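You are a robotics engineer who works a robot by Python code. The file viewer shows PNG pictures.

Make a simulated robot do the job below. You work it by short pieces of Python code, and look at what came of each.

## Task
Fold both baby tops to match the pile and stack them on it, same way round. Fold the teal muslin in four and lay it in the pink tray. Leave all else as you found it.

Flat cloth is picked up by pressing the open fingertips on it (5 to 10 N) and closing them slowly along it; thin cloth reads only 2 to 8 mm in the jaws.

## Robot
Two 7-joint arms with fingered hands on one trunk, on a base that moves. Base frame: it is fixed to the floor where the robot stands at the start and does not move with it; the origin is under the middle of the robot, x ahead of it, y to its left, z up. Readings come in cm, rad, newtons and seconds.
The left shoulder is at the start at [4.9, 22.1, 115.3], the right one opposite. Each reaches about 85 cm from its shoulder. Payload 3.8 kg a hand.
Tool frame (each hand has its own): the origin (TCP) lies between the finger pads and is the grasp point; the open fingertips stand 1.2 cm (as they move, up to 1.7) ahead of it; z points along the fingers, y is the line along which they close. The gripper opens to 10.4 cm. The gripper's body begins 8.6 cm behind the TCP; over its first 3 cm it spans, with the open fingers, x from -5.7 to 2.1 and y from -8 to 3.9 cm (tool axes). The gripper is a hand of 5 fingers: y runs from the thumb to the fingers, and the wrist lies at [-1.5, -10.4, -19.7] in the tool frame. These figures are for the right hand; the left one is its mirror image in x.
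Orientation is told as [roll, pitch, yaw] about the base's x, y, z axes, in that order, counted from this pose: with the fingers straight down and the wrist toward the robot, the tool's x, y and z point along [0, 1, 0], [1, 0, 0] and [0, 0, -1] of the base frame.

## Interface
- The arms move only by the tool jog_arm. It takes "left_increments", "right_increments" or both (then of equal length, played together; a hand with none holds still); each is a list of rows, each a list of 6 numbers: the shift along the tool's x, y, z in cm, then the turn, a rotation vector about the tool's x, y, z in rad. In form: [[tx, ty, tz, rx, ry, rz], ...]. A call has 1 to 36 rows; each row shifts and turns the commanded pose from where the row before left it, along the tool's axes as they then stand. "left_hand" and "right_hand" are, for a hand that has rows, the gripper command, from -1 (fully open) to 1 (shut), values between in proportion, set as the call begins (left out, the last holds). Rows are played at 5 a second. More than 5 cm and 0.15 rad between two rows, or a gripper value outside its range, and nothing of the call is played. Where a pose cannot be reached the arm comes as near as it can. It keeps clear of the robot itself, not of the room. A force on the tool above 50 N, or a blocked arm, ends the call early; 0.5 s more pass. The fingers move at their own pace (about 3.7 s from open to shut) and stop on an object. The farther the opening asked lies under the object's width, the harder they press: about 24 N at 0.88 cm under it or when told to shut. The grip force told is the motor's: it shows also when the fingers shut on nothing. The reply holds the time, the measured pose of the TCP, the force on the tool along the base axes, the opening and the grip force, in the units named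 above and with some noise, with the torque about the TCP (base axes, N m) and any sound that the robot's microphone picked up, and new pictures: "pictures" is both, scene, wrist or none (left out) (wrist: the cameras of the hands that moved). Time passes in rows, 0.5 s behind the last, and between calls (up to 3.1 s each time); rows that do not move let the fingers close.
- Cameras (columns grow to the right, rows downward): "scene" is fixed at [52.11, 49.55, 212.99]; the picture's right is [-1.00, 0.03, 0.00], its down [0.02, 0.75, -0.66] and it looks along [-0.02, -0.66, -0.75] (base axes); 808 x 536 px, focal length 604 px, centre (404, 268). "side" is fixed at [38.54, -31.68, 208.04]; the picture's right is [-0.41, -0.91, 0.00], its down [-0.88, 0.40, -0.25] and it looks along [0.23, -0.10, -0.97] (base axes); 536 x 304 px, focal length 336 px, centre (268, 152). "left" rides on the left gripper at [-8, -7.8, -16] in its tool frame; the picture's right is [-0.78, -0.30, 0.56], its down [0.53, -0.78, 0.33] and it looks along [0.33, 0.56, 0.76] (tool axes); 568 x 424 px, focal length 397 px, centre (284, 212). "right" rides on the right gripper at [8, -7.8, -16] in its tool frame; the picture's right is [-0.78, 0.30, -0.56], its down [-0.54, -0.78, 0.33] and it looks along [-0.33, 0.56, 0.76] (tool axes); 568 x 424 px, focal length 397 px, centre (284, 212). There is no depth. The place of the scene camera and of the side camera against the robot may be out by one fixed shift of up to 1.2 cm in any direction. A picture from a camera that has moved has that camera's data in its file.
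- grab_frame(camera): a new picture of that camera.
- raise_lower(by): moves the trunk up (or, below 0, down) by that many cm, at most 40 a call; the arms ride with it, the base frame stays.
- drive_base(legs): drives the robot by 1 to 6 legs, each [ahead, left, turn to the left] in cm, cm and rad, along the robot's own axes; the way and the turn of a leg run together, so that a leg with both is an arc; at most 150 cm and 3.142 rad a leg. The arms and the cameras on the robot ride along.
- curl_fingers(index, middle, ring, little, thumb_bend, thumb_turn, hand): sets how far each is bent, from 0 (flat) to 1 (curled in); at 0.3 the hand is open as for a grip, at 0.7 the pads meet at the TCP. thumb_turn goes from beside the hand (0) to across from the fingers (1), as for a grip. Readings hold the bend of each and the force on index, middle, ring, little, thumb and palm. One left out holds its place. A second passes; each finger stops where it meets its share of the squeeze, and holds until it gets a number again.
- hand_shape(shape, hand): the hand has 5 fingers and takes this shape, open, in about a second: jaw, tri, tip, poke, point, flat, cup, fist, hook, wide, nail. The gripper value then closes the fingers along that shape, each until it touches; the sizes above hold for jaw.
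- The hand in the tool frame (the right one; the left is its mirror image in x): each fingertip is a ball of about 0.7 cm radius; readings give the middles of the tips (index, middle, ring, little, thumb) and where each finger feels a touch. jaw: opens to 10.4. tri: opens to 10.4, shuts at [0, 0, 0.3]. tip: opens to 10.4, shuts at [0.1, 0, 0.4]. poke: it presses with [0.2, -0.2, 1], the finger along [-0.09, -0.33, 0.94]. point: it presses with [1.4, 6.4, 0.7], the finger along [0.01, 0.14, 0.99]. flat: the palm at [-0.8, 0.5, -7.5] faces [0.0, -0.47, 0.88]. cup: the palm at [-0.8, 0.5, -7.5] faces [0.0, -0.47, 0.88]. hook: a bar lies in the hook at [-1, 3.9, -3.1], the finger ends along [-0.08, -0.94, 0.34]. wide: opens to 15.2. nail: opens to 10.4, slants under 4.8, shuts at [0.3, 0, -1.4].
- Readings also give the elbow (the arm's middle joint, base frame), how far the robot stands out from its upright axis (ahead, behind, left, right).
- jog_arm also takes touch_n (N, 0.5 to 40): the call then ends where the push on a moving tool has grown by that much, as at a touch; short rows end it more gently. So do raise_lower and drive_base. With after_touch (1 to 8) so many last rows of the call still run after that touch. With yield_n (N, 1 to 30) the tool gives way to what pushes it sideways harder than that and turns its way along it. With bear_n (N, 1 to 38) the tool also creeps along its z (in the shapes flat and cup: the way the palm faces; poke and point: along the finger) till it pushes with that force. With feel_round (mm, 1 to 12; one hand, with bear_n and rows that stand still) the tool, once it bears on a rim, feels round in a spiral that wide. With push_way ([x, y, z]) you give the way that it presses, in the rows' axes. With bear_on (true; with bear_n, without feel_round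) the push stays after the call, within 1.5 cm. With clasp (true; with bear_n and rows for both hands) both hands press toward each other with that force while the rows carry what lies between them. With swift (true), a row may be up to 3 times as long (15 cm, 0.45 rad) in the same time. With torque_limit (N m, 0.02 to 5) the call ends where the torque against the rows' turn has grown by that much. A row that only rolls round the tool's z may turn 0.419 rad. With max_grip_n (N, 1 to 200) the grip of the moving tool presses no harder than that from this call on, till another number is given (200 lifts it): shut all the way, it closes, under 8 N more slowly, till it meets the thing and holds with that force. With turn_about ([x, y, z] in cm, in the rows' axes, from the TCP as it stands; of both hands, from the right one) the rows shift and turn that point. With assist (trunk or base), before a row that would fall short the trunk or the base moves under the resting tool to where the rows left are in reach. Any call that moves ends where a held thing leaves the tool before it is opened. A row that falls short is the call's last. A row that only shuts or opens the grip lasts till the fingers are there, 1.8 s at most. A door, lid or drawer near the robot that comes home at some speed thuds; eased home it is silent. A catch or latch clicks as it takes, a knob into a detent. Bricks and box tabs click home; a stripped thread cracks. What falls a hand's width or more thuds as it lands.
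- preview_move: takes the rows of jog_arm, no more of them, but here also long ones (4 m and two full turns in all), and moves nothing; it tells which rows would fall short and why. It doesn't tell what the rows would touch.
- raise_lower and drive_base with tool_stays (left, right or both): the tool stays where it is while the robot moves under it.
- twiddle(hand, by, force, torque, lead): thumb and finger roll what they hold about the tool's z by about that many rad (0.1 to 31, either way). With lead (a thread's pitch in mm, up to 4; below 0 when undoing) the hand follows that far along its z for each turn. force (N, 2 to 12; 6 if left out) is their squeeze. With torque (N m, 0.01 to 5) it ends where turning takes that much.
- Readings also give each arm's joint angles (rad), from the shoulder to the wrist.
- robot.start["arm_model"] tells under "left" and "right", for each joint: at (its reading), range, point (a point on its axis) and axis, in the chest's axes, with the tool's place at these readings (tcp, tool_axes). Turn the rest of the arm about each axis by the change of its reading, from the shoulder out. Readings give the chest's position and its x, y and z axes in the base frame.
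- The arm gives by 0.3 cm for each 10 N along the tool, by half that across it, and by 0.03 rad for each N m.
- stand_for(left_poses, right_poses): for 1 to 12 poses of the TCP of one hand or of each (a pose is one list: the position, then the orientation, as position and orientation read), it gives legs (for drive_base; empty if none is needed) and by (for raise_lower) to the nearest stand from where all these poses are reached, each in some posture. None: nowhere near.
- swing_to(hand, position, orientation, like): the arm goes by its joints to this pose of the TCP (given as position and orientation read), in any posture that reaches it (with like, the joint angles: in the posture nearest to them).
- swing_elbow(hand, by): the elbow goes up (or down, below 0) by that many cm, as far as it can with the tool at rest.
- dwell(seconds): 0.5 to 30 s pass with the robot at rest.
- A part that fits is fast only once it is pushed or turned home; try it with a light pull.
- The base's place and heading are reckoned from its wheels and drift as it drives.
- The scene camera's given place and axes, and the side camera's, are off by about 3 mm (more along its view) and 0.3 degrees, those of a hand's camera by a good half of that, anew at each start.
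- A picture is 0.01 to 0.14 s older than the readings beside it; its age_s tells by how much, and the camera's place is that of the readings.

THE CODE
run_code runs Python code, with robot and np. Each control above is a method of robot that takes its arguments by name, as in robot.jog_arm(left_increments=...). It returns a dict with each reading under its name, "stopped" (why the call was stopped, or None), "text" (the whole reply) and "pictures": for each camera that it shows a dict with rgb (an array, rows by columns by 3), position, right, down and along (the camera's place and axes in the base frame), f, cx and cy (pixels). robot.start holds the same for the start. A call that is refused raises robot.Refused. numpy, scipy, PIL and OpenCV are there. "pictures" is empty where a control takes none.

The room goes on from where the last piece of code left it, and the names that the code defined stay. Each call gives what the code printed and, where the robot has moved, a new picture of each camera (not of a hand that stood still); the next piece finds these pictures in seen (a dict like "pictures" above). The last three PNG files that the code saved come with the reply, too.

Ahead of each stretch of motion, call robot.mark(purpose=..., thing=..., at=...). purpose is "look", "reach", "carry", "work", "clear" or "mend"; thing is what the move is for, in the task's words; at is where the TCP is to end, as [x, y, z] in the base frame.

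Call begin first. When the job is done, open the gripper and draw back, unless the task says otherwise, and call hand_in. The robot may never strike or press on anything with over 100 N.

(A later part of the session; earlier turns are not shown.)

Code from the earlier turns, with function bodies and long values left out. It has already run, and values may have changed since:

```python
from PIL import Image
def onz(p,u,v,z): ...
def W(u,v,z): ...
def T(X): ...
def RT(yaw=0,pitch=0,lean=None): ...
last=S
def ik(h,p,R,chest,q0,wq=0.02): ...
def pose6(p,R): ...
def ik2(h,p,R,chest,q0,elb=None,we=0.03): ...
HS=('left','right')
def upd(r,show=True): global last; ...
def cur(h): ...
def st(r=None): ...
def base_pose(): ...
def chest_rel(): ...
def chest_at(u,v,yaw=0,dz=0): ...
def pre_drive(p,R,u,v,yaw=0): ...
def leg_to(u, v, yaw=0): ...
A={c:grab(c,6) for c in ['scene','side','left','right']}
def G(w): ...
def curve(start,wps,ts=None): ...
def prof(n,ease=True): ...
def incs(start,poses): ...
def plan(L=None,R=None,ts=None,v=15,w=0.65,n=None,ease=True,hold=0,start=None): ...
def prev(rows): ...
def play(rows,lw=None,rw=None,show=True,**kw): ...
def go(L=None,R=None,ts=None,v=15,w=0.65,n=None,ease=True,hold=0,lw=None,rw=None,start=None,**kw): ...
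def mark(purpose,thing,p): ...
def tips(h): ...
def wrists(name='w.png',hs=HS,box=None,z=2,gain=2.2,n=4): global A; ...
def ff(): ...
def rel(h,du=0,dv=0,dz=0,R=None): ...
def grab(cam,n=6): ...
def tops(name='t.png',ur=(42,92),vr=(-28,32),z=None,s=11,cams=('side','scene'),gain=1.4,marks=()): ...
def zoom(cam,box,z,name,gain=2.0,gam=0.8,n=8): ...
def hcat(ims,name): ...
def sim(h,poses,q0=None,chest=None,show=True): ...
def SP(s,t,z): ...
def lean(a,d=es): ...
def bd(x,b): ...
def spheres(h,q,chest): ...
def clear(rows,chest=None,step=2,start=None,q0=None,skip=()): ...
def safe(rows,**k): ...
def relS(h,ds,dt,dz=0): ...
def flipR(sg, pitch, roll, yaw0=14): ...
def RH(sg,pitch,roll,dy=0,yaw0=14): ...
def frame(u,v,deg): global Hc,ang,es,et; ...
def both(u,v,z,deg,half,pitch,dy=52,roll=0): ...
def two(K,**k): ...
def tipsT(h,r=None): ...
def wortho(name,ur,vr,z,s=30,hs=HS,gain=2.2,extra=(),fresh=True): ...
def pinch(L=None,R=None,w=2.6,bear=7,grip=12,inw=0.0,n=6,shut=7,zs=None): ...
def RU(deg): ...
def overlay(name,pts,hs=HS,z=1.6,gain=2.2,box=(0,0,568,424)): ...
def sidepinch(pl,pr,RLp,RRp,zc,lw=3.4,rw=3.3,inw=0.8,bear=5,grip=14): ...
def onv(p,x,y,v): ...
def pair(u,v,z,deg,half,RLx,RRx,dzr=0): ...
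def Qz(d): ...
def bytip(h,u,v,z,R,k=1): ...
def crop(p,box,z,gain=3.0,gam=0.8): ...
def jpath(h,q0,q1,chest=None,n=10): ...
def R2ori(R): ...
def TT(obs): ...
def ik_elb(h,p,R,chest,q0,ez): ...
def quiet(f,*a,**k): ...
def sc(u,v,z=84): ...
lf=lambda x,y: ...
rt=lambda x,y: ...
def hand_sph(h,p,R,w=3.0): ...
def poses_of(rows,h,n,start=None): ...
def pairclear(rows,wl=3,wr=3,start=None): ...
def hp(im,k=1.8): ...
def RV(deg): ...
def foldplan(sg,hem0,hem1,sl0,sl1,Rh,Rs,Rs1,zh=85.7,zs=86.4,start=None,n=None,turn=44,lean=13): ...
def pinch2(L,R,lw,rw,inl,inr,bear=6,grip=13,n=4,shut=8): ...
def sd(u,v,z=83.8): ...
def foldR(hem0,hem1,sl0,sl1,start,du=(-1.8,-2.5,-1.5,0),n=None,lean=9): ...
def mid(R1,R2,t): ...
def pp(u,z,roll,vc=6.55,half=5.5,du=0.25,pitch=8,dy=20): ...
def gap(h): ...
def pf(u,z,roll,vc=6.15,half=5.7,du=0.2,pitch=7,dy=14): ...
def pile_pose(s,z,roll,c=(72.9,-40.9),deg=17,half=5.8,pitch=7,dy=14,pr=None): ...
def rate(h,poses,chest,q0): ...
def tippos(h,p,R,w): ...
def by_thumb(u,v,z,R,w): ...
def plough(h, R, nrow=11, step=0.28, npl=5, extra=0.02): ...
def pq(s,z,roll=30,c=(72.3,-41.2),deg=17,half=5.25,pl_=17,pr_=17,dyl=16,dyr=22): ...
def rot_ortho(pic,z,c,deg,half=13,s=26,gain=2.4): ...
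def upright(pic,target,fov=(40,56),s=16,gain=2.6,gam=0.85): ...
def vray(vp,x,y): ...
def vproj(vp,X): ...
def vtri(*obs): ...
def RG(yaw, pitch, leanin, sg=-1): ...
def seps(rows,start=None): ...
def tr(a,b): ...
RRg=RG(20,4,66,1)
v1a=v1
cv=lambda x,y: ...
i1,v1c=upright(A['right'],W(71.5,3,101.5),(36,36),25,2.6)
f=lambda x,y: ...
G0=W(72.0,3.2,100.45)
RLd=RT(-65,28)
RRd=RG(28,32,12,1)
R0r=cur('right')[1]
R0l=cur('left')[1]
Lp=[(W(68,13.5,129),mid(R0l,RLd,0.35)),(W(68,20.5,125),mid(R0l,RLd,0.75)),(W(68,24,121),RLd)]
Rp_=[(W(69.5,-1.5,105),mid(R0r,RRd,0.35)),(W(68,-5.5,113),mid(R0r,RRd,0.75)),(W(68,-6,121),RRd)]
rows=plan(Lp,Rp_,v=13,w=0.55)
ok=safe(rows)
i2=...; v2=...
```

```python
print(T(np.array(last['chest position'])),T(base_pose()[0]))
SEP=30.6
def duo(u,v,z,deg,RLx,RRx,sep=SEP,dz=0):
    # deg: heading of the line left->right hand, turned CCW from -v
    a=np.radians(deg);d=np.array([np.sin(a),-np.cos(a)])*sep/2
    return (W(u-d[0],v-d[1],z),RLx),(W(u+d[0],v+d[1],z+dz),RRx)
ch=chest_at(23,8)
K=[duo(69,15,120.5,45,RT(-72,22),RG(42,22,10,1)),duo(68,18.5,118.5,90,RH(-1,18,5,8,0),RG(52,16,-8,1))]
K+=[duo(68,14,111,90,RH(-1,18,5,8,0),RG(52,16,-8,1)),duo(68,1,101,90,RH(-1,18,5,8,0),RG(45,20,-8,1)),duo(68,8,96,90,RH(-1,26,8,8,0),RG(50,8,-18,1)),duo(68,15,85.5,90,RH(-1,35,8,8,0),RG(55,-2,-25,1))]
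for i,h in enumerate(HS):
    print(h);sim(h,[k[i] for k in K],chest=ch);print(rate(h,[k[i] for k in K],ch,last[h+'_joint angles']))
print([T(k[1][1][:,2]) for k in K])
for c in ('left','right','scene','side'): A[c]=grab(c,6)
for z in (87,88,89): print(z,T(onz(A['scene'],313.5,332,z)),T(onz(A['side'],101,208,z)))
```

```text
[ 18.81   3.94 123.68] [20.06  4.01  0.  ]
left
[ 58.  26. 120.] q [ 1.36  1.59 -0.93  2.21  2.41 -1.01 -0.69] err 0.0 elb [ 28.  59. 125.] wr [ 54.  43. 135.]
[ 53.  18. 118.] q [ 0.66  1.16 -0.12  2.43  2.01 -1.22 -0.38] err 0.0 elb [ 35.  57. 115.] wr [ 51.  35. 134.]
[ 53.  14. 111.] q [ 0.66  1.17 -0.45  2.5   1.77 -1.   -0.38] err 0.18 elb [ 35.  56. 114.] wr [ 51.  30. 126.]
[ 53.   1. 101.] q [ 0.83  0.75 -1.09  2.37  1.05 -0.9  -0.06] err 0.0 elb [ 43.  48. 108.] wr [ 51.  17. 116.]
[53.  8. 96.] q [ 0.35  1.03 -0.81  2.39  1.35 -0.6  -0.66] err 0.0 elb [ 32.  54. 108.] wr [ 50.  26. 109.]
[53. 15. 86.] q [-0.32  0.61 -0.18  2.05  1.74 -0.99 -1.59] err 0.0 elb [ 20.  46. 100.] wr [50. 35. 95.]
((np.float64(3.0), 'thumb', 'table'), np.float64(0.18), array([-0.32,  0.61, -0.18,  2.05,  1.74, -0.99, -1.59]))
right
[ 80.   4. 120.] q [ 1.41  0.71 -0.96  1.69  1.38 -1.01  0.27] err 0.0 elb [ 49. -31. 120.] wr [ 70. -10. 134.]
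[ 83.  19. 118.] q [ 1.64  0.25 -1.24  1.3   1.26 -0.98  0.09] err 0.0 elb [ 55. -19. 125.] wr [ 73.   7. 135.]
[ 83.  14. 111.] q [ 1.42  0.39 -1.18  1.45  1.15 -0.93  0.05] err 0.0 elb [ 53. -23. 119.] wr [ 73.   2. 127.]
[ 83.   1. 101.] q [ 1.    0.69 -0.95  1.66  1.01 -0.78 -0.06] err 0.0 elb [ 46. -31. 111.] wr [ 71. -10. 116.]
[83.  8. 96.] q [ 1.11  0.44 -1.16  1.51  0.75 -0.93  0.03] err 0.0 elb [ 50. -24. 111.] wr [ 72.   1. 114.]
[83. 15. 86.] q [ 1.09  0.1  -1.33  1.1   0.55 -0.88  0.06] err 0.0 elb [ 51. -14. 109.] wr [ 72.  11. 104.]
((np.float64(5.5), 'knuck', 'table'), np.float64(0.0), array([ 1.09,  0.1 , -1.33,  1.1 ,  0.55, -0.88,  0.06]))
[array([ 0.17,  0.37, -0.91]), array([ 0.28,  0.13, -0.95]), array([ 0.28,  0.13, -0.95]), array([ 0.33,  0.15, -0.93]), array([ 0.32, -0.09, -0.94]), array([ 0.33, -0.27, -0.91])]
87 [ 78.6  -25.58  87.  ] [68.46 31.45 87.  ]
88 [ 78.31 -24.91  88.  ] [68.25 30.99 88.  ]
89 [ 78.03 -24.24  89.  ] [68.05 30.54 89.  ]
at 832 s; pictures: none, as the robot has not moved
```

```python
r=upd(robot.drive_base(legs=[leg_to(22,9,0)]))
RLn=RH(-1,18,0,3,0);RRn=RG(48,20,-5,1)
K=[duo(69.5,17,120.5,45,RT(-76,22),RG(40,24,6,1)),duo(68.7,20.5,119,90,RLn,RRn)]
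rows=plan([k[0] for k in K],[k[1] for k in K],v=14,w=0.5)
ok=safe(rows);print(ok,pairclear(rows,0,0),seps(rows))
if ok and seps(rows).max()<31.3:
    mark('work','teal muslin (first fold)',W(84,15.5,85.5))
    play(rows)
    robot.dwell(seconds=0.6)
    print(gap('left'),gap('right'))
    for c in ('left','right','scene','side'): A[c]=grab(c,4)
    i2,v2=upright(A['scene'],W(68,20,102),(24,20),40,2.2);i3,v3=upright(A['side'],W(68,20,104),(28,26),31,2.2)
    hcat([i2,i3],'z4.png');wrists('w.png',box=(0,0,568,424),z=1.4,gain=2.6)
```

```text
t 833.3 stopped None
  L uvz [ 69.95  28.96 121.1 ] rpy [  0. -28. -65.] F [-0.8 -0.5  0.3] w 0.0 g 14.7 elb [ 37.  57. 118.] q [ 0.99  1.16 -0.49  1.82  2.07 -1.13 -0.62]
  R uvz [ 69.92  -1.21 120.94] rpy [ 14. -31.  20.] F [-0.7  0.3 -0.4] w 0.0 g 14.2 elb [ 40. -36. 112.] q [ 0.85  0.93 -0.43  2.29  0.97 -1.1   0.7 ]
  TEXT: ['stops so far: 1']
 clearance left {} ikerr 0.0
 clearance right {} ikerr 0.0
preview 15 rows: every row is in reach
left fingertips at the last pose, as now bent (base frame): [[56.0, 10.0, 118.7], [57.3, 10.1, 118.7], [59.1, 10.1, 119.0], [60.6, 10.2, 120.2], [56.8, 11.1, 118.4]]
right fingertips at the last pose, as now bent (base frame): [[86.4, 5.3, 118.7], [87.1, 4.2, 118.7], [88.0, 2.8, 119.1], [88.7, 1.5, 120.5], [86.0, 4.4, 118.3]]
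 hand-hand (7.9, 'kn', 'cam', 14)
True 7.9 [30.  29.8 29.5 29.5 29.6 29.9 30.4 30.8 30.8 30.7 30.4 30.3 30.4 30.5 30.6]
t 837.6 stopped None
  L uvz [ 53.46  20.54 118.96] rpy [ -0. -18. -87.] F [ 1.1 -0.5  0.3] w 0.0 g 14.1 elb [ 35.  58. 119.] q [ 0.93  1.23 -0.44  2.27  2.2  -1.23 -0.53]
  R uvz [ 84.01  20.55 118.98] rpy [ -5. -20.  50.] F [-1.3  0.3 -1.2] w 0.0 g 13.9 elb [ 54. -14. 119.] q [ 1.41  0.11 -0.9   1.25  0.95 -1.09  0.06]
  TEXT: ["left joints allow a turn about the tool's z of: [2.793, -0.698]", "right joints allow a turn about the tool's z of: [1.745, -0.873]", 'stops so far: 1']
(1.25, 14.1) (1.07, 13.9)
at 838 s; pictures: scene, right, left, side, z4.png, w.png
```

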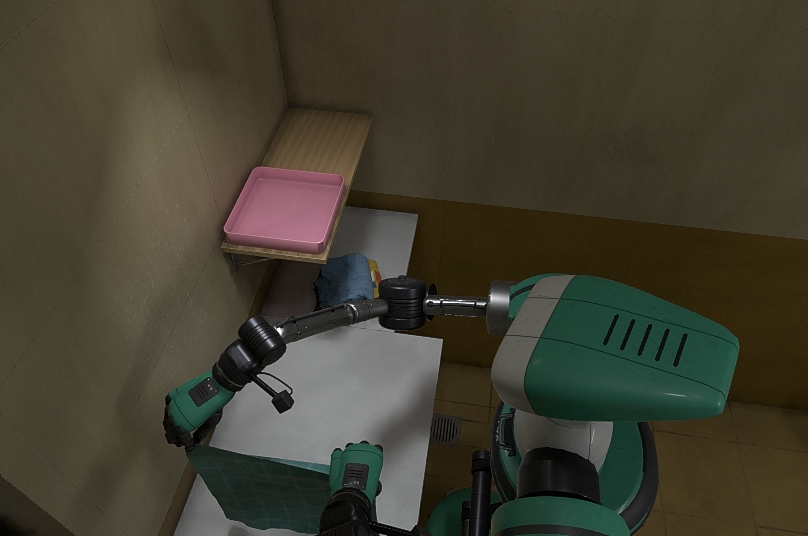

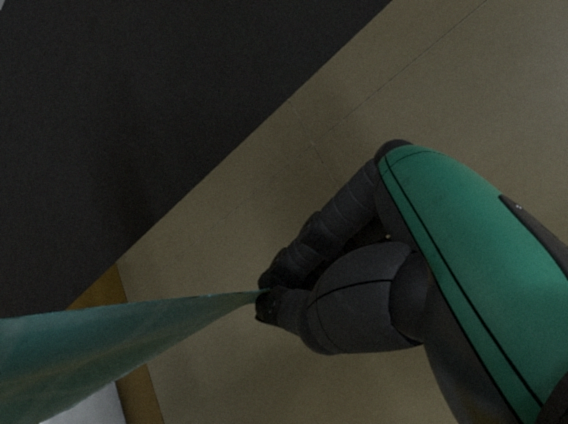

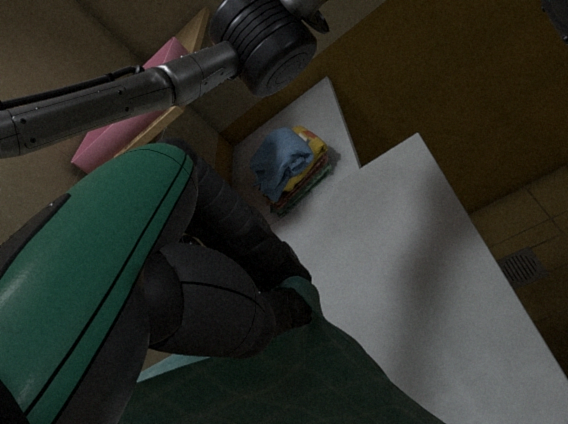

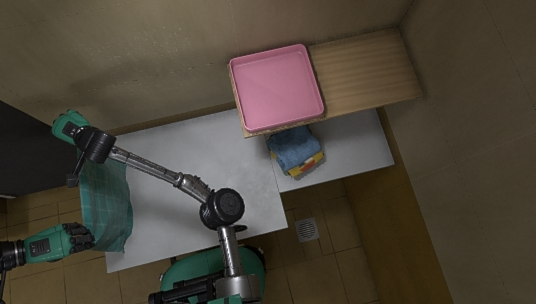

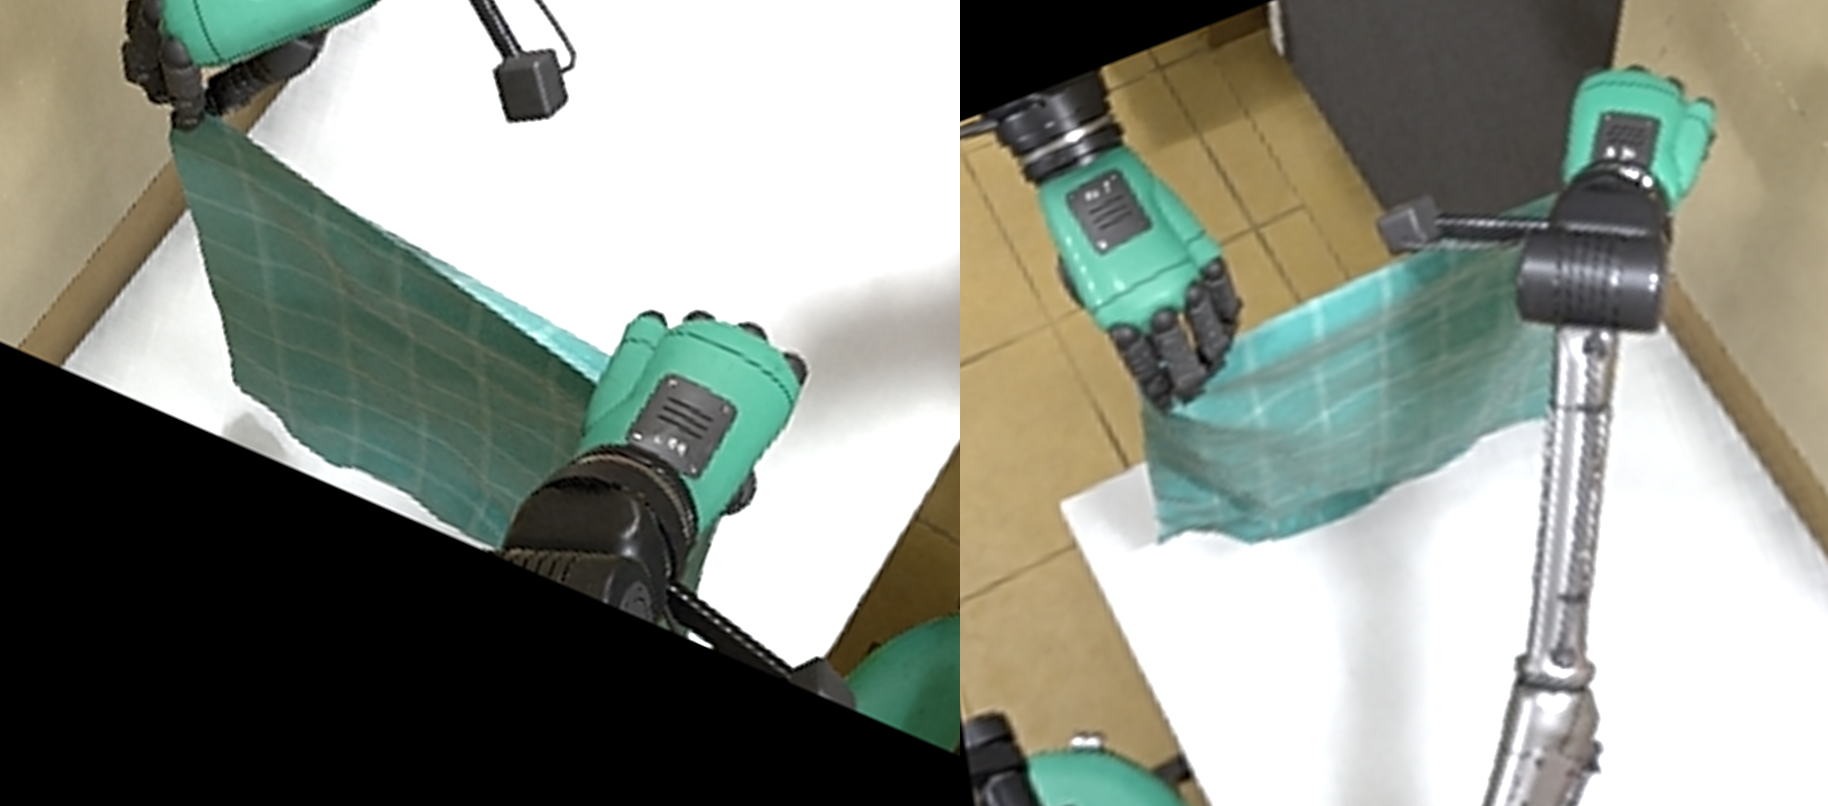

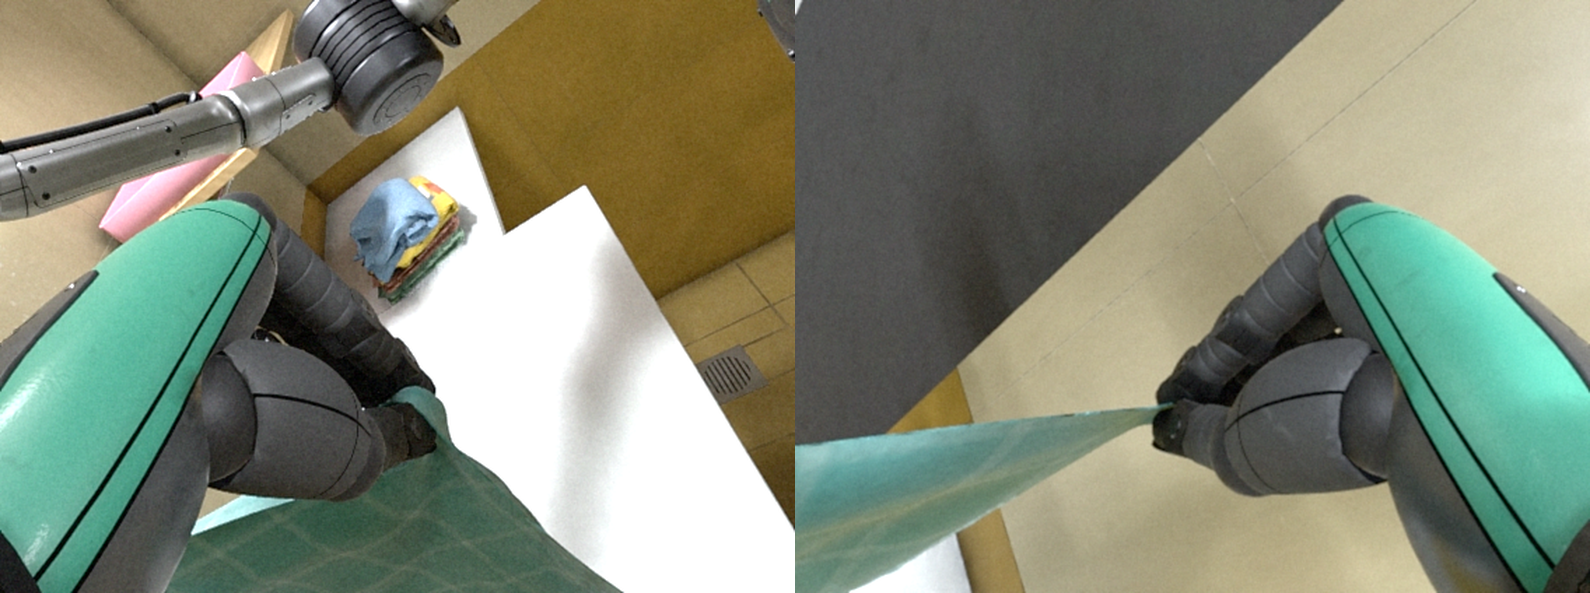

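```python
for nm,vp,x,y in (('far',v2,236,385),('near',v3,1160-960,543),('mid scene',v2,345,466),('mid side',v3,1390-960,492)):
    o,d=vray(vp,x,y)
    print(nm,[T(o+(z-o[2])/d[2]*d).round(1) for z in (85,87,89)])
K=[duo(68.7,17.5,115,90,RLn,RRn),duo(68.7,9,107.8,90,RLn,RRn),duo(68.7,0.0,100.6,90,RLn,RG(44,21,-5,1))]
rows=plan([k[0] for k in K],[k[1] for k in K],v=12,w=0.5)
ok=safe(rows);print(ok,pairclear(rows,0,0),seps(rows))
```

```text
far [array([85. , 21.4, 85. ]), array([84.3, 21.9, 87. ]), array([83.7, 22.5, 89. ])]
near [array([51.4, 26.3, 85. ]), array([51.3, 25.5, 87. ]), array([51.2, 24.7, 89. ])]
mid scene [array([76.4, 22.1, 85. ]), array([75.9, 22.7, 87. ]), array([75.3, 23.2, 89. ])]
mid side [array([68.5, 21.5, 85. ]), array([68.1, 20.8, 87. ]), array([67.7, 20.1, 89. ])]
 clearance left {} ikerr 0.0
 clearance right {} ikerr 0.0
preview 19 rows: every row is in reach
left fingertips at the last pose, as now bent (base frame): [[52.3, -10.3, 100.4], [53.6, -10.2, 100.3], [55.3, -10.1, 100.6], [56.9, -10.0, 101.8], [53.0, -9.1, 100.0]]
right fingertips at the last pose, as now bent (base frame): [[82.7, -15.0, 100.4], [83.3, -16.1, 100.3], [84.2, -17.6, 100.7], [84.7, -18.9, 102.2], [82.2, -15.8, 100.0]]
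 hand-hand (7.2, 'kn', 'cam', 18)
True 7.2 [30.6 30.6 30.6 30.6 30.6 30.6 30.6 30.6 30.6 30.6 30.6 30.6 30.6 30.6 30.6 30.6 30.6 30.6 30.6]
at 838 s; pictures: scene, side
```

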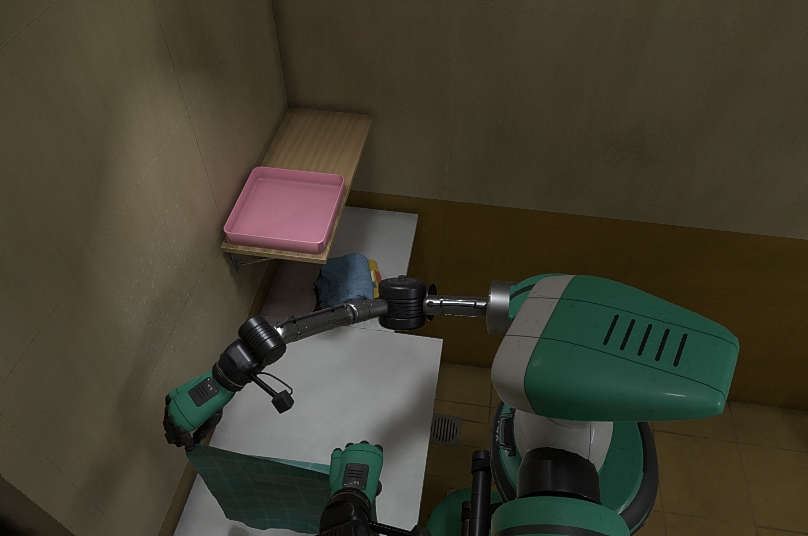

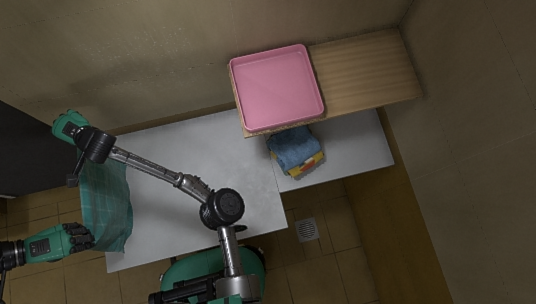

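```python
play(rows)
print(gap('left'),gap('right'))
tops('t.png',ur=(44,92),vr=(-14,30),z=83.2,s=15,gain=1.7)
wrists('w.png',box=(0,0,568,424),z=1.4,gain=2.4)
```

```text
t 843.1 stopped None
  L uvz [ 53.41  -0.07 100.61] rpy [  0. -18. -87.] F [ 0.9 -0.1  0.4] w 0.0 g 14.3 elb [ 44.  46. 107.] q [ 0.88  0.63 -1.08  2.19  1.25 -0.95 -0.21]
  R uvz [ 84.07  -0.02 100.57] rpy [ -5. -21.  46.] F [-0.8  0.2 -1. ] w 0.0 g 14.0 elb [ 45. -29. 109.] q [ 0.93  0.65 -0.82  1.57  1.1  -0.8  -0.2 ]
  TEXT: ["left joints allow a turn about the tool's z of: [3.142, -1.745]", "right joints allow a turn about the tool's z of: [2.443, -1.745]", 'stops so far: 1']
(1.14, 14.3) (1.07, 14.0)
at 843 s; pictures: scene, right, left, side, t.png, w.png
```

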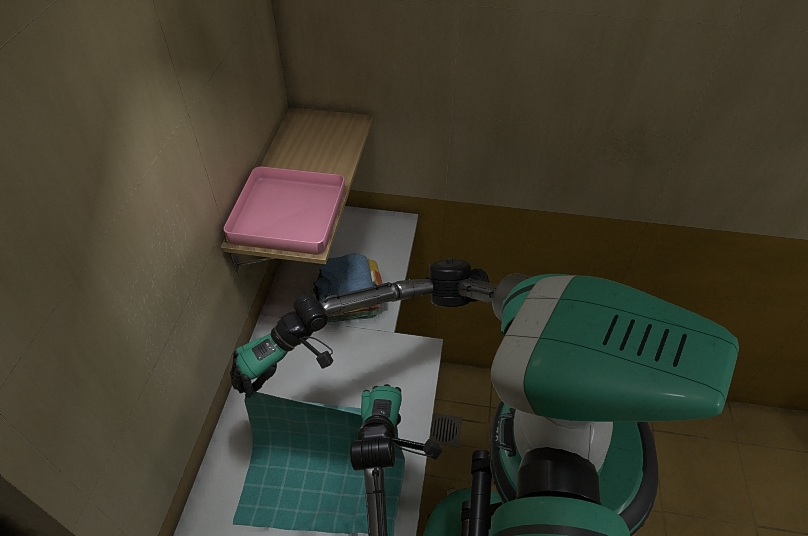

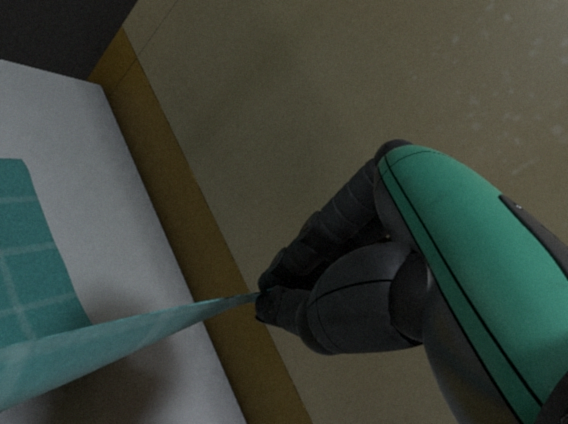

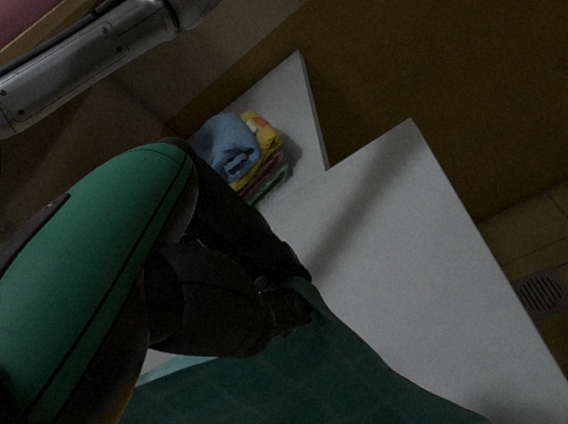

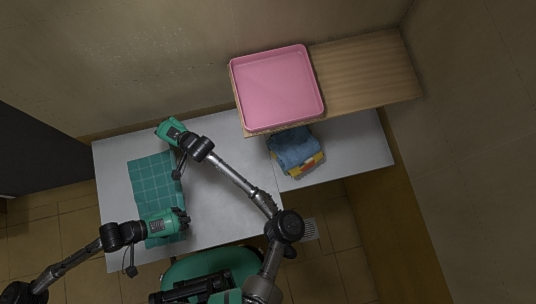

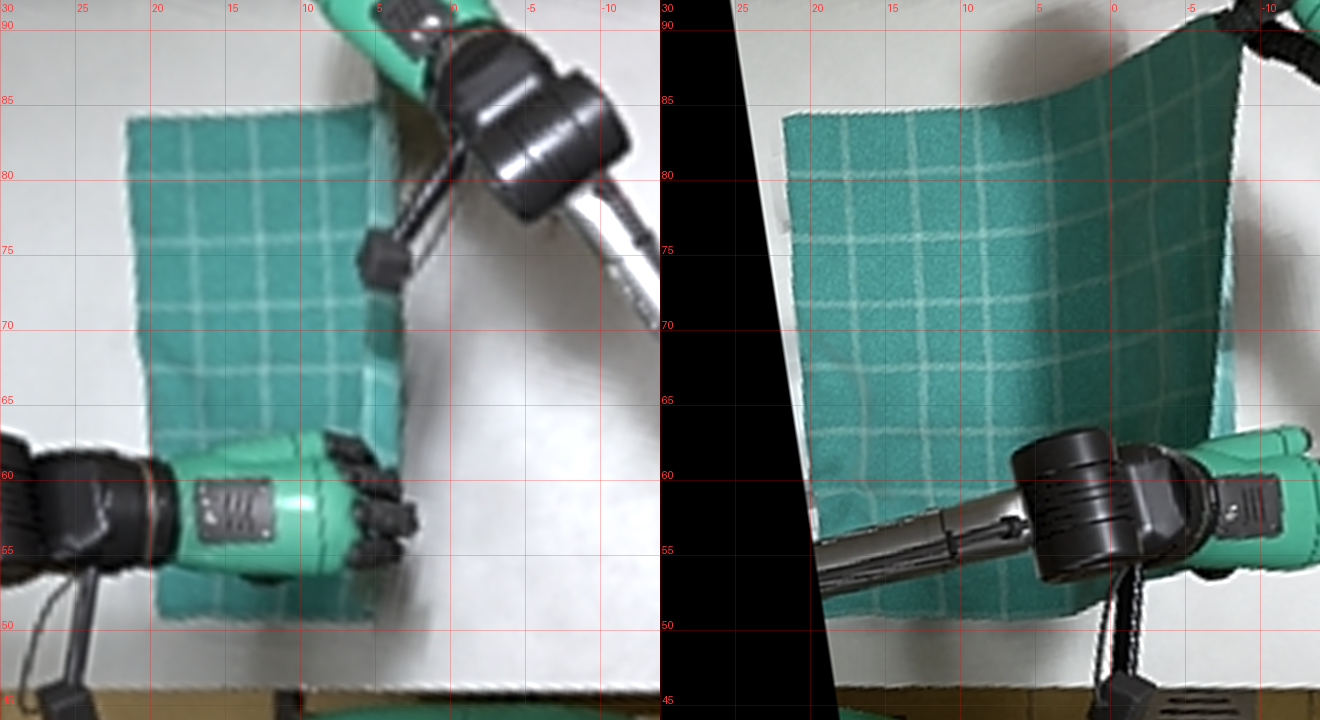

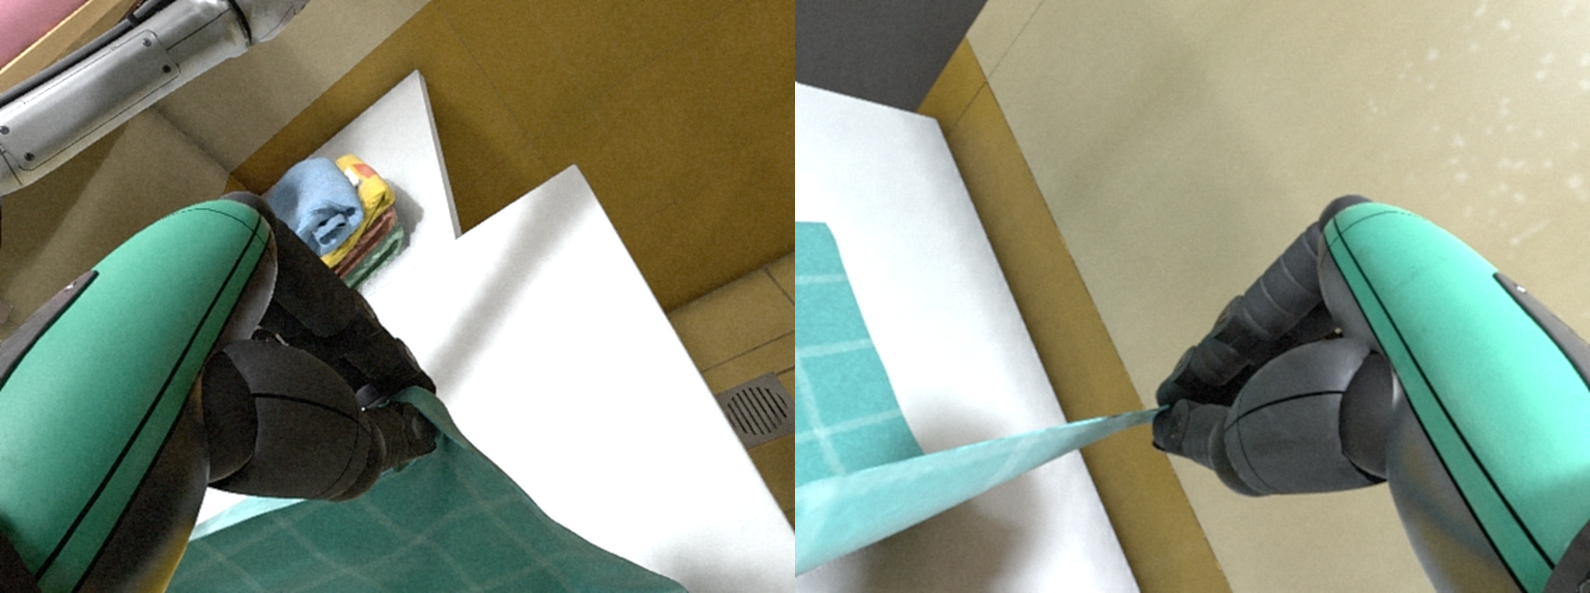

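```python
import inspect
print({h:(T(cur(h)[0]),last[h+'_joint angles'],gap(h)) for h in HS})
tops('m1.png',ur=(40,95),vr=(-25,34),z=83.2,s=11)
wrists('m2.png',z=1.5,box=(0,0,568,424))
Image.fromarray(A['scene']['rgb'].astype(np.uint8)).resize((1616,1072)).save('m3.png')
```

```text
{'left': (array([ 53.41,  -0.07, 100.61]), [0.876, 0.628, -1.082, 2.194, 1.253, -0.946, -0.215], (1.14, 14.3)), 'right': (array([ 84.07,  -0.02, 100.57]), [0.932, 0.648, -0.822, 1.566, 1.1, -0.801, -0.199], (1.07, 14.0))}
at 843 s; pictures: m1.png, m2.png, m3.png
```

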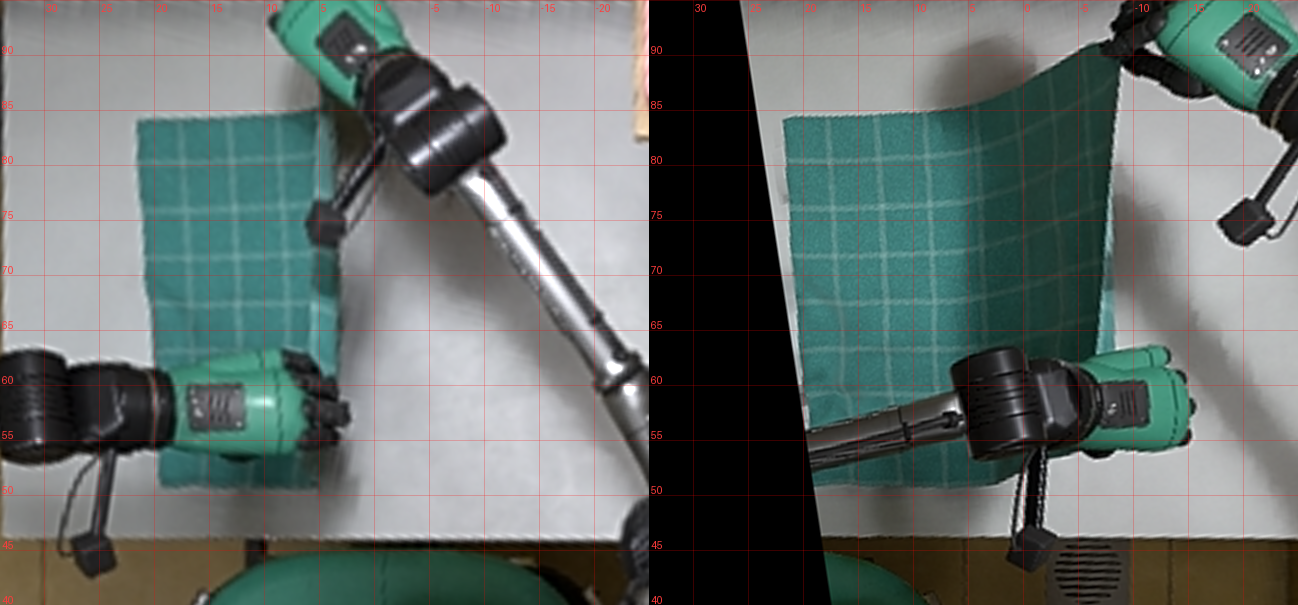

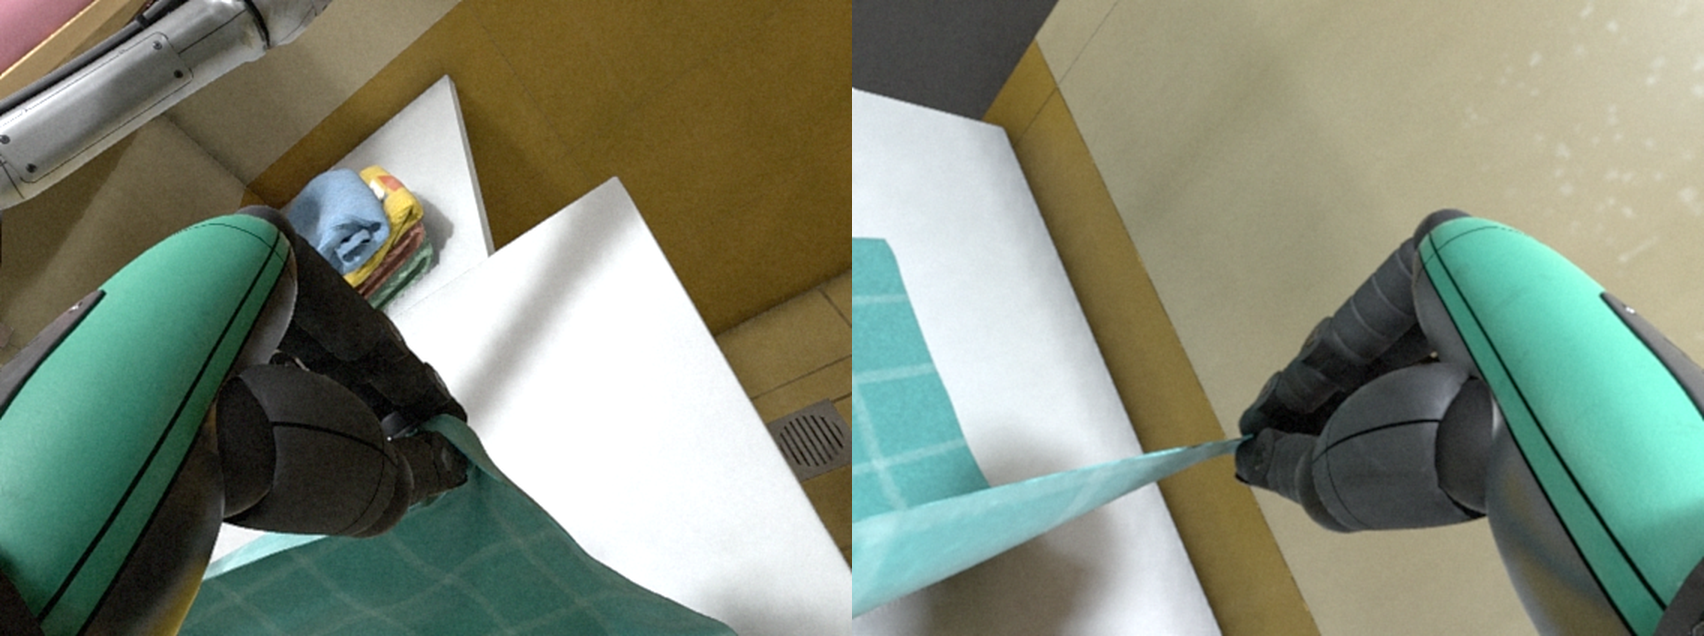

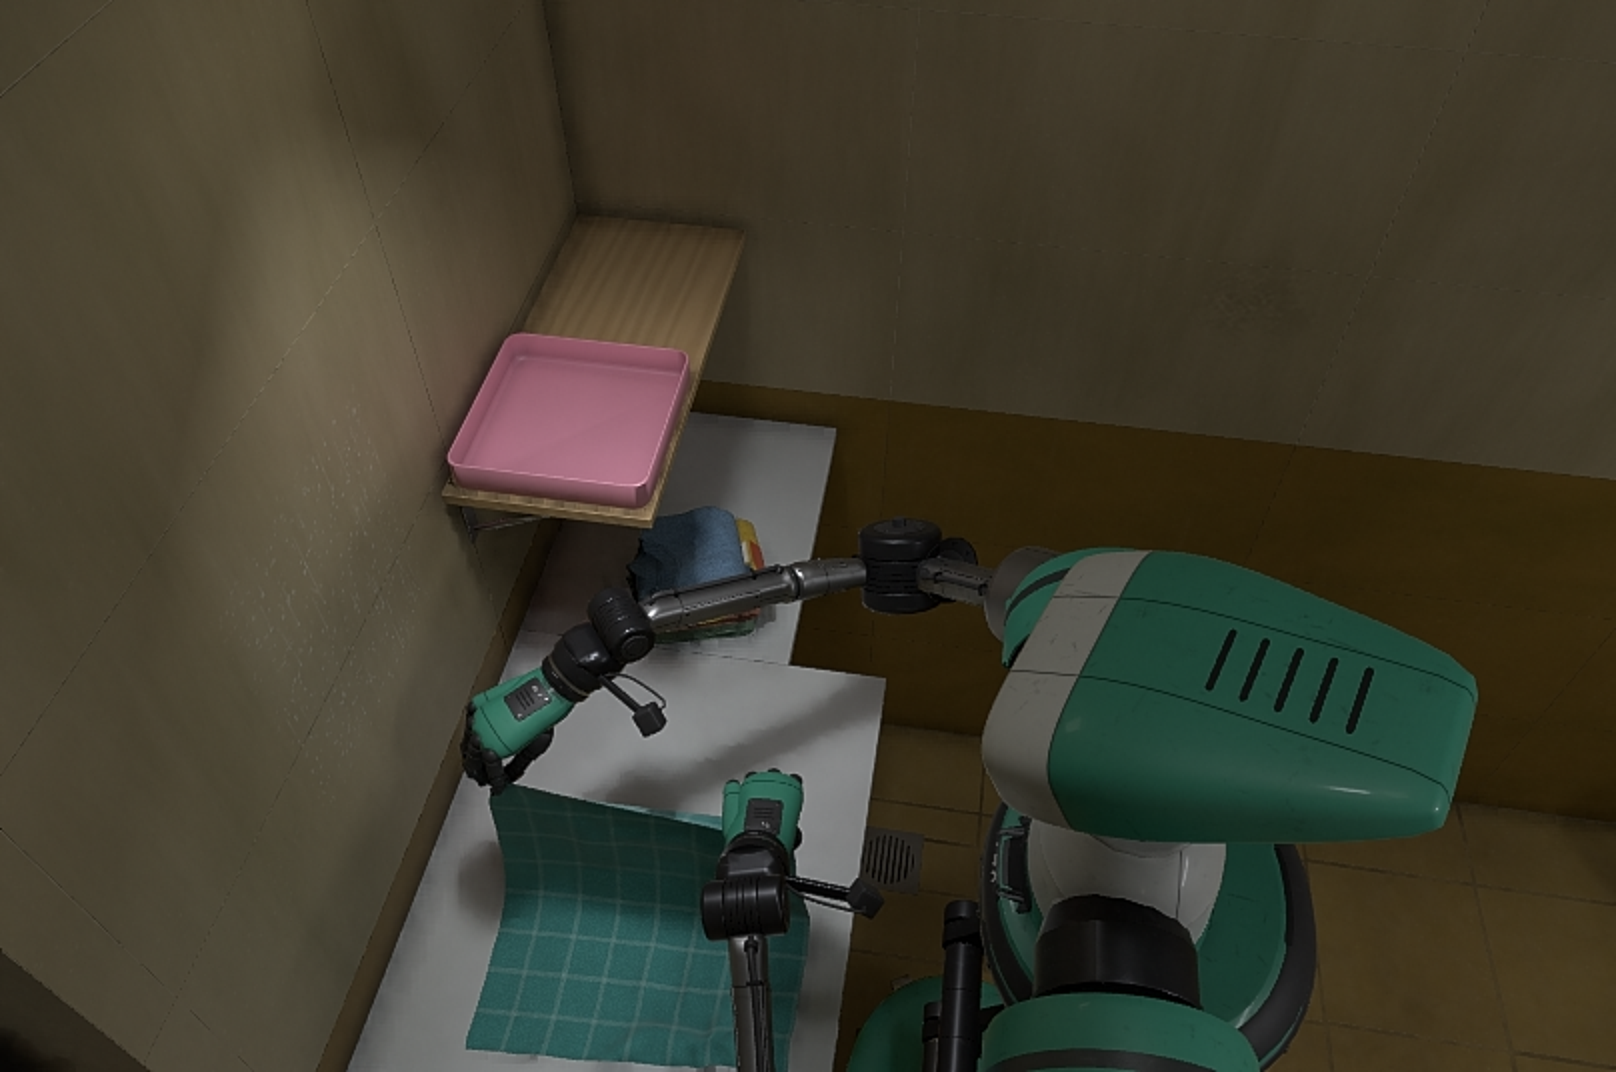

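```python
RL0=cur('left')[1];RR0=cur('right')[1]
for RLe,RRe in [(RH(-1,35,8,8,0),RG(55,-2,-25,1)),(RH(-1,32,5,8,0),RG(52,8,-15,1)),(RH(-1,30,5,8,0),RG(50,14,-10,1))]:
    Ls=[];Rs=[]
    for t,(u,v,z,deg) in zip((0.35,0.7,1),[(68.5,7,97.5,91),(68.2,13.3,92.3,92.5),(67.9,17.6,87.3,93.5)]):
        a,b=duo(u,v,z,deg,mid(RL0,RLe,t),mid(RR0,RRe,t),sep=30.6);Ls.append(a);Rs.append(b)
    print([T(p).round(1) for p,_ in Ls],[T(p).round(1) for p,_ in Rs])
    rows=plan(Ls,Rs,v=8,w=0.4)
    print(len(rows['left']),safe(rows,skip=('table',)),prev(rows)['text'][:300])
    print(pairclear(rows,0,0))
    sim('right',Rs);sim('left',Ls)
```

```text
[array([53.2,  6.7, 97.5]), array([52.9, 12.6, 92.3]), array([52.6, 16.7, 87.3])] [array([83.8,  7.3, 97.5]), array([83.5, 14. , 92.3]), array([83.2, 18.5, 87.3])]
 clearance left {} ikerr 0.0
 clearance right {} ikerr 0.0
preview 20 rows: every row is in reach
left fingertips at the last pose, as now bent (base frame): [[54.7, 6.3, 87.2], [56.0, 6.4, 87.3], [57.7, 6.7, 87.7], [59.0, 7.3, 88.9], [55.4, 7.3, 86.6]]
right fingertips at the last pose, as now bent (base frame): [[85.2, 3.3, 87.0], [85.9, 2.3, 87.5], [86.9, 1.3, 88.5], [87.6, 0.9, 90.3], [84.7, 2.4, 87.1]]
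preview 20 rows: every row is in reach
left fingertips at the last pose, as now bent (base frame): [[54.7, 6.3, 87.2], [56.0, 6.4, 87.3], [57.7, 6.7, 87.7], [59.0, 7.3, 88.9], [55.4, 7.3, 86.6]]
right fingertips at the last pose, as now bent (base frame): [[85.2, 3.3, 87.0], [85.9, 2.3, 87.5], [86.9, 1.3, 88.5], [87.6, 0.9, 90.3], [84.7, 2.4, 87.1]]
20 True every row is in reach
left fingertips at the last pose, as now bent (base frame): [[54.7, 6.3, 87.2], [56.0, 6.4, 87.3], [57.7, 6.7, 87.7], [59.0, 7.3, 88.9], [55.4, 7.3, 86.6]]
right fingertips at the last pose, as now bent (base frame): [[85.2, 3.3, 87.0], [85.9, 2.3, 87.5], [86.9, 1.3, 88.5], [87
 hand-hand (7.4, 'kn', 'cam', 2)
7.4
[84.  7. 98.] q [ 1.07  0.48 -1.07  1.49  0.86 -0.85 -0.02] err 0.0 elb [ 48. -25. 110.] wr [ 72.  -2. 114.]
[83. 14. 92.] q [ 1.14  0.25 -1.25  1.28  0.69 -0.88  0.06] err 0.0 elb [ 51. -18. 111.] wr [ 72.   7. 110.]
[83. 19. 87.] q [ 1.16  0.01 -1.37  0.99  0.61 -0.87  0.06] err 0.0 elb [ 51. -11. 111.] wr [ 72.  15. 106.]
[53.  7. 98.] q [ 0.51  0.87 -0.84  2.29  1.39 -0.8  -0.57] err 0.0 elb [ 35.  52. 106.] wr [ 53.  24. 111.]
[53. 13. 92.] q [-0.04  0.84 -0.4   2.23  1.62 -0.83 -1.13] err 0.0 elb [ 25.  52. 103.] wr [ 51.  32. 104.]
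[53. 17. 87.] q [-0.3   0.62 -0.14  2.07  1.74 -1.02 -1.54] err 0.0 elb [ 19.  48. 100.] wr [50. 37. 97.]
[array([53.2,  6.7, 97.5]), array([52.9, 12.6, 92.3]), array([52.6, 16.7, 87.3])] [array([83.8,  7.3, 97.5]), array([83.5, 14. , 92.3]), array([83.2, 18.5, 87.3])]
 clearance left {} ikerr 0.0
 clearance right {} ikerr 0.0
preview 20 rows: every row is in reach
left fingertips at the last pose, as now bent (base frame): [[54.7, 6.3, 87.2], [56.0, 6.4, 87.2], [57.7, 6.7, 87.5], [59.1, 7.2, 88.7], [55.4, 7.3, 86.6]]
right fingertips at the last pose, as now bent (base frame): [[85.2, 3.4, 87.0], [85.9, 2.3, 87.3], [86.9, 1.1, 88.0], [87.6, 0.3, 89.7], [84.7, 2.4, 86.9]]
preview 20 rows: every row is in reach
left fingertips at the last pose, as now bent (base frame): [[54.7, 6.3, 87.2], [56.0, 6.4, 87.2], [57.7, 6.7, 87.5], [59.1, 7.2, 88.7], [55.4, 7.3, 86.6]]
right fingertips at the last pose, as now bent (base frame): [[85.2, 3.4, 87.0], [85.9, 2.3, 87.3], [86.9, 1.1, 88.0], [87.6, 0.3, 89.7], [84.7, 2.4, 86.9]]
20 True every row is in reach
left fingertips at the last pose, as now bent (base frame): [[54.7, 6.3, 87.2], [56.0, 6.4, 87.2], [57.7, 6.7, 87.5], [59.1, 7.2, 88.7], [55.4, 7.3, 86.6]]
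right fingertips at the last pose, as now bent (base frame): [[85.2, 3.4, 87.0], [85.9, 2.3, 87.3], [86.9, 1.1, 88.0], [87
 hand-hand (7.4, 'kn', 'cam', 0)
7.4
[84.  7. 98.] q [ 1.03  0.5  -1.02  1.49  0.92 -0.8  -0.06] err 0.0 elb [ 48. -25. 110.] wr [ 72.  -3. 114.]
[83. 14. 92.] q [ 1.08  0.3  -1.18  1.3   0.79 -0.76  0.02] err 0.0 elb [ 50. -19. 110.] wr [ 73.   5. 109.]
[83. 19. 87.] q [ 1.1   0.12 -1.3   1.07  0.74 -0.7   0.03] err 0.0 elb [ 50. -14. 109.] wr [ 73.  10. 105.]
[53.  7. 98.] q [ 0.55  0.87 -0.87  2.29  1.39 -0.82 -0.54] err 0.0 elb [ 36.  52. 106.] wr [ 53.  24. 112.]
[53. 13. 92.] q [ 0.03  0.88 -0.46  2.23  1.6  -0.82 -1.03] err 0.0 elb [ 27.  53. 104.] wr [ 52.  31. 105.]
[53. 17. 87.] q [-0.26  0.7  -0.2   2.09  1.71 -0.97 -1.42] err 0.0 elb [ 20.  49. 101.] wr [50. 36. 98.]
[array([53.2,  6.7, 97.5]), array([52.9, 12.6, 92.3]), array([52.6, 16.7, 87.3])] [array([83.8,  7.3, 97.5]), array([83.5, 14. , 92.3]), array([83.2, 18.5, 87.3])]
 clearance left {} ikerr 0.0
 clearance right {} ikerr 0.0
preview 20 rows: every row is in reach
left fingertips at the last pose, as now bent (base frame): [[54.7, 6.3, 87.1], [56.0, 6.4, 87.1], [57.7, 6.7, 87.5], [59.1, 7.2, 88.7], [55.4, 7.3, 86.6]]
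right fingertips at the last pose, as now bent (base frame): [[85.2, 3.4, 87.1], [85.9, 2.3, 87.2], [86.9, 1.0, 87.7], [87.6, 0.0, 89.3], [84.8, 2.5, 86.8]]
preview 20 rows: every row is in reach
left fingertips at the last pose, as now bent (base frame): [[54.7, 6.3, 87.1], [56.0, 6.4, 87.1], [57.7, 6.7, 87.5], [59.1, 7.2, 88.7], [55.4, 7.3, 86.6]]
right fingertips at the last pose, as now bent (base frame): [[85.2, 3.4, 87.1], [85.9, 2.3, 87.2], [86.9, 1.0, 87.7], [87.6, 0.0, 89.3], [84.8, 2.5, 86.8]]
20 True every row is in reach
left fingertips at the last pose, as now bent (base frame): [[54.7, 6.3, 87.1], [56.0, 6.4, 87.1], [57.7, 6.7, 87.5], [59.1, 7.2, 88.7], [55.4, 7.3, 86.6]]
right fingertips at the last pose, as now bent (base frame): [[85.2, 3.4, 87.1], [85.9, 2.3, 87.2], [86.9, 1.0, 87.7], [87
 hand-hand (7.4, 'kn', 'cam', 0)
7.4
[84.  7. 98.] q [ 1.01  0.51 -1.    1.49  0.95 -0.76 -0.07] err 0.0 elb [ 47. -25. 109.] wr [ 72.  -4. 113.]
[83. 14. 92.] q [ 1.04  0.33 -1.14  1.32  0.82 -0.69  0.01] err 0.0 elb [ 49. -20. 109.] wr [ 72.   3. 108.]
[83. 19. 87.] q [ 1.05  0.17 -1.26  1.11  0.78 -0.6   0.03] err 0.0 elb [ 50. -15. 108.] wr [ 73.   8. 104.]
[53.  7. 98.] q [ 0.57  0.87 -0.88  2.29  1.38 -0.82 -0.52] err 0.0 elb [ 36.  52. 107.] wr [ 53.  24. 112.]
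[53. 13. 92.] q [ 0.07  0.91 -0.51  2.24  1.57 -0.8  -0.99] err 0.0 elb [ 27.  53. 105.] wr [ 52.  31. 105.]
[53. 17. 87.] q [-0.23  0.75 -0.23  2.11  1.69 -0.93 -1.37] err 0.0 elb [ 21.  50. 102.] wr [50. 36. 99.]
at 843 s; pictures: scene, side
```

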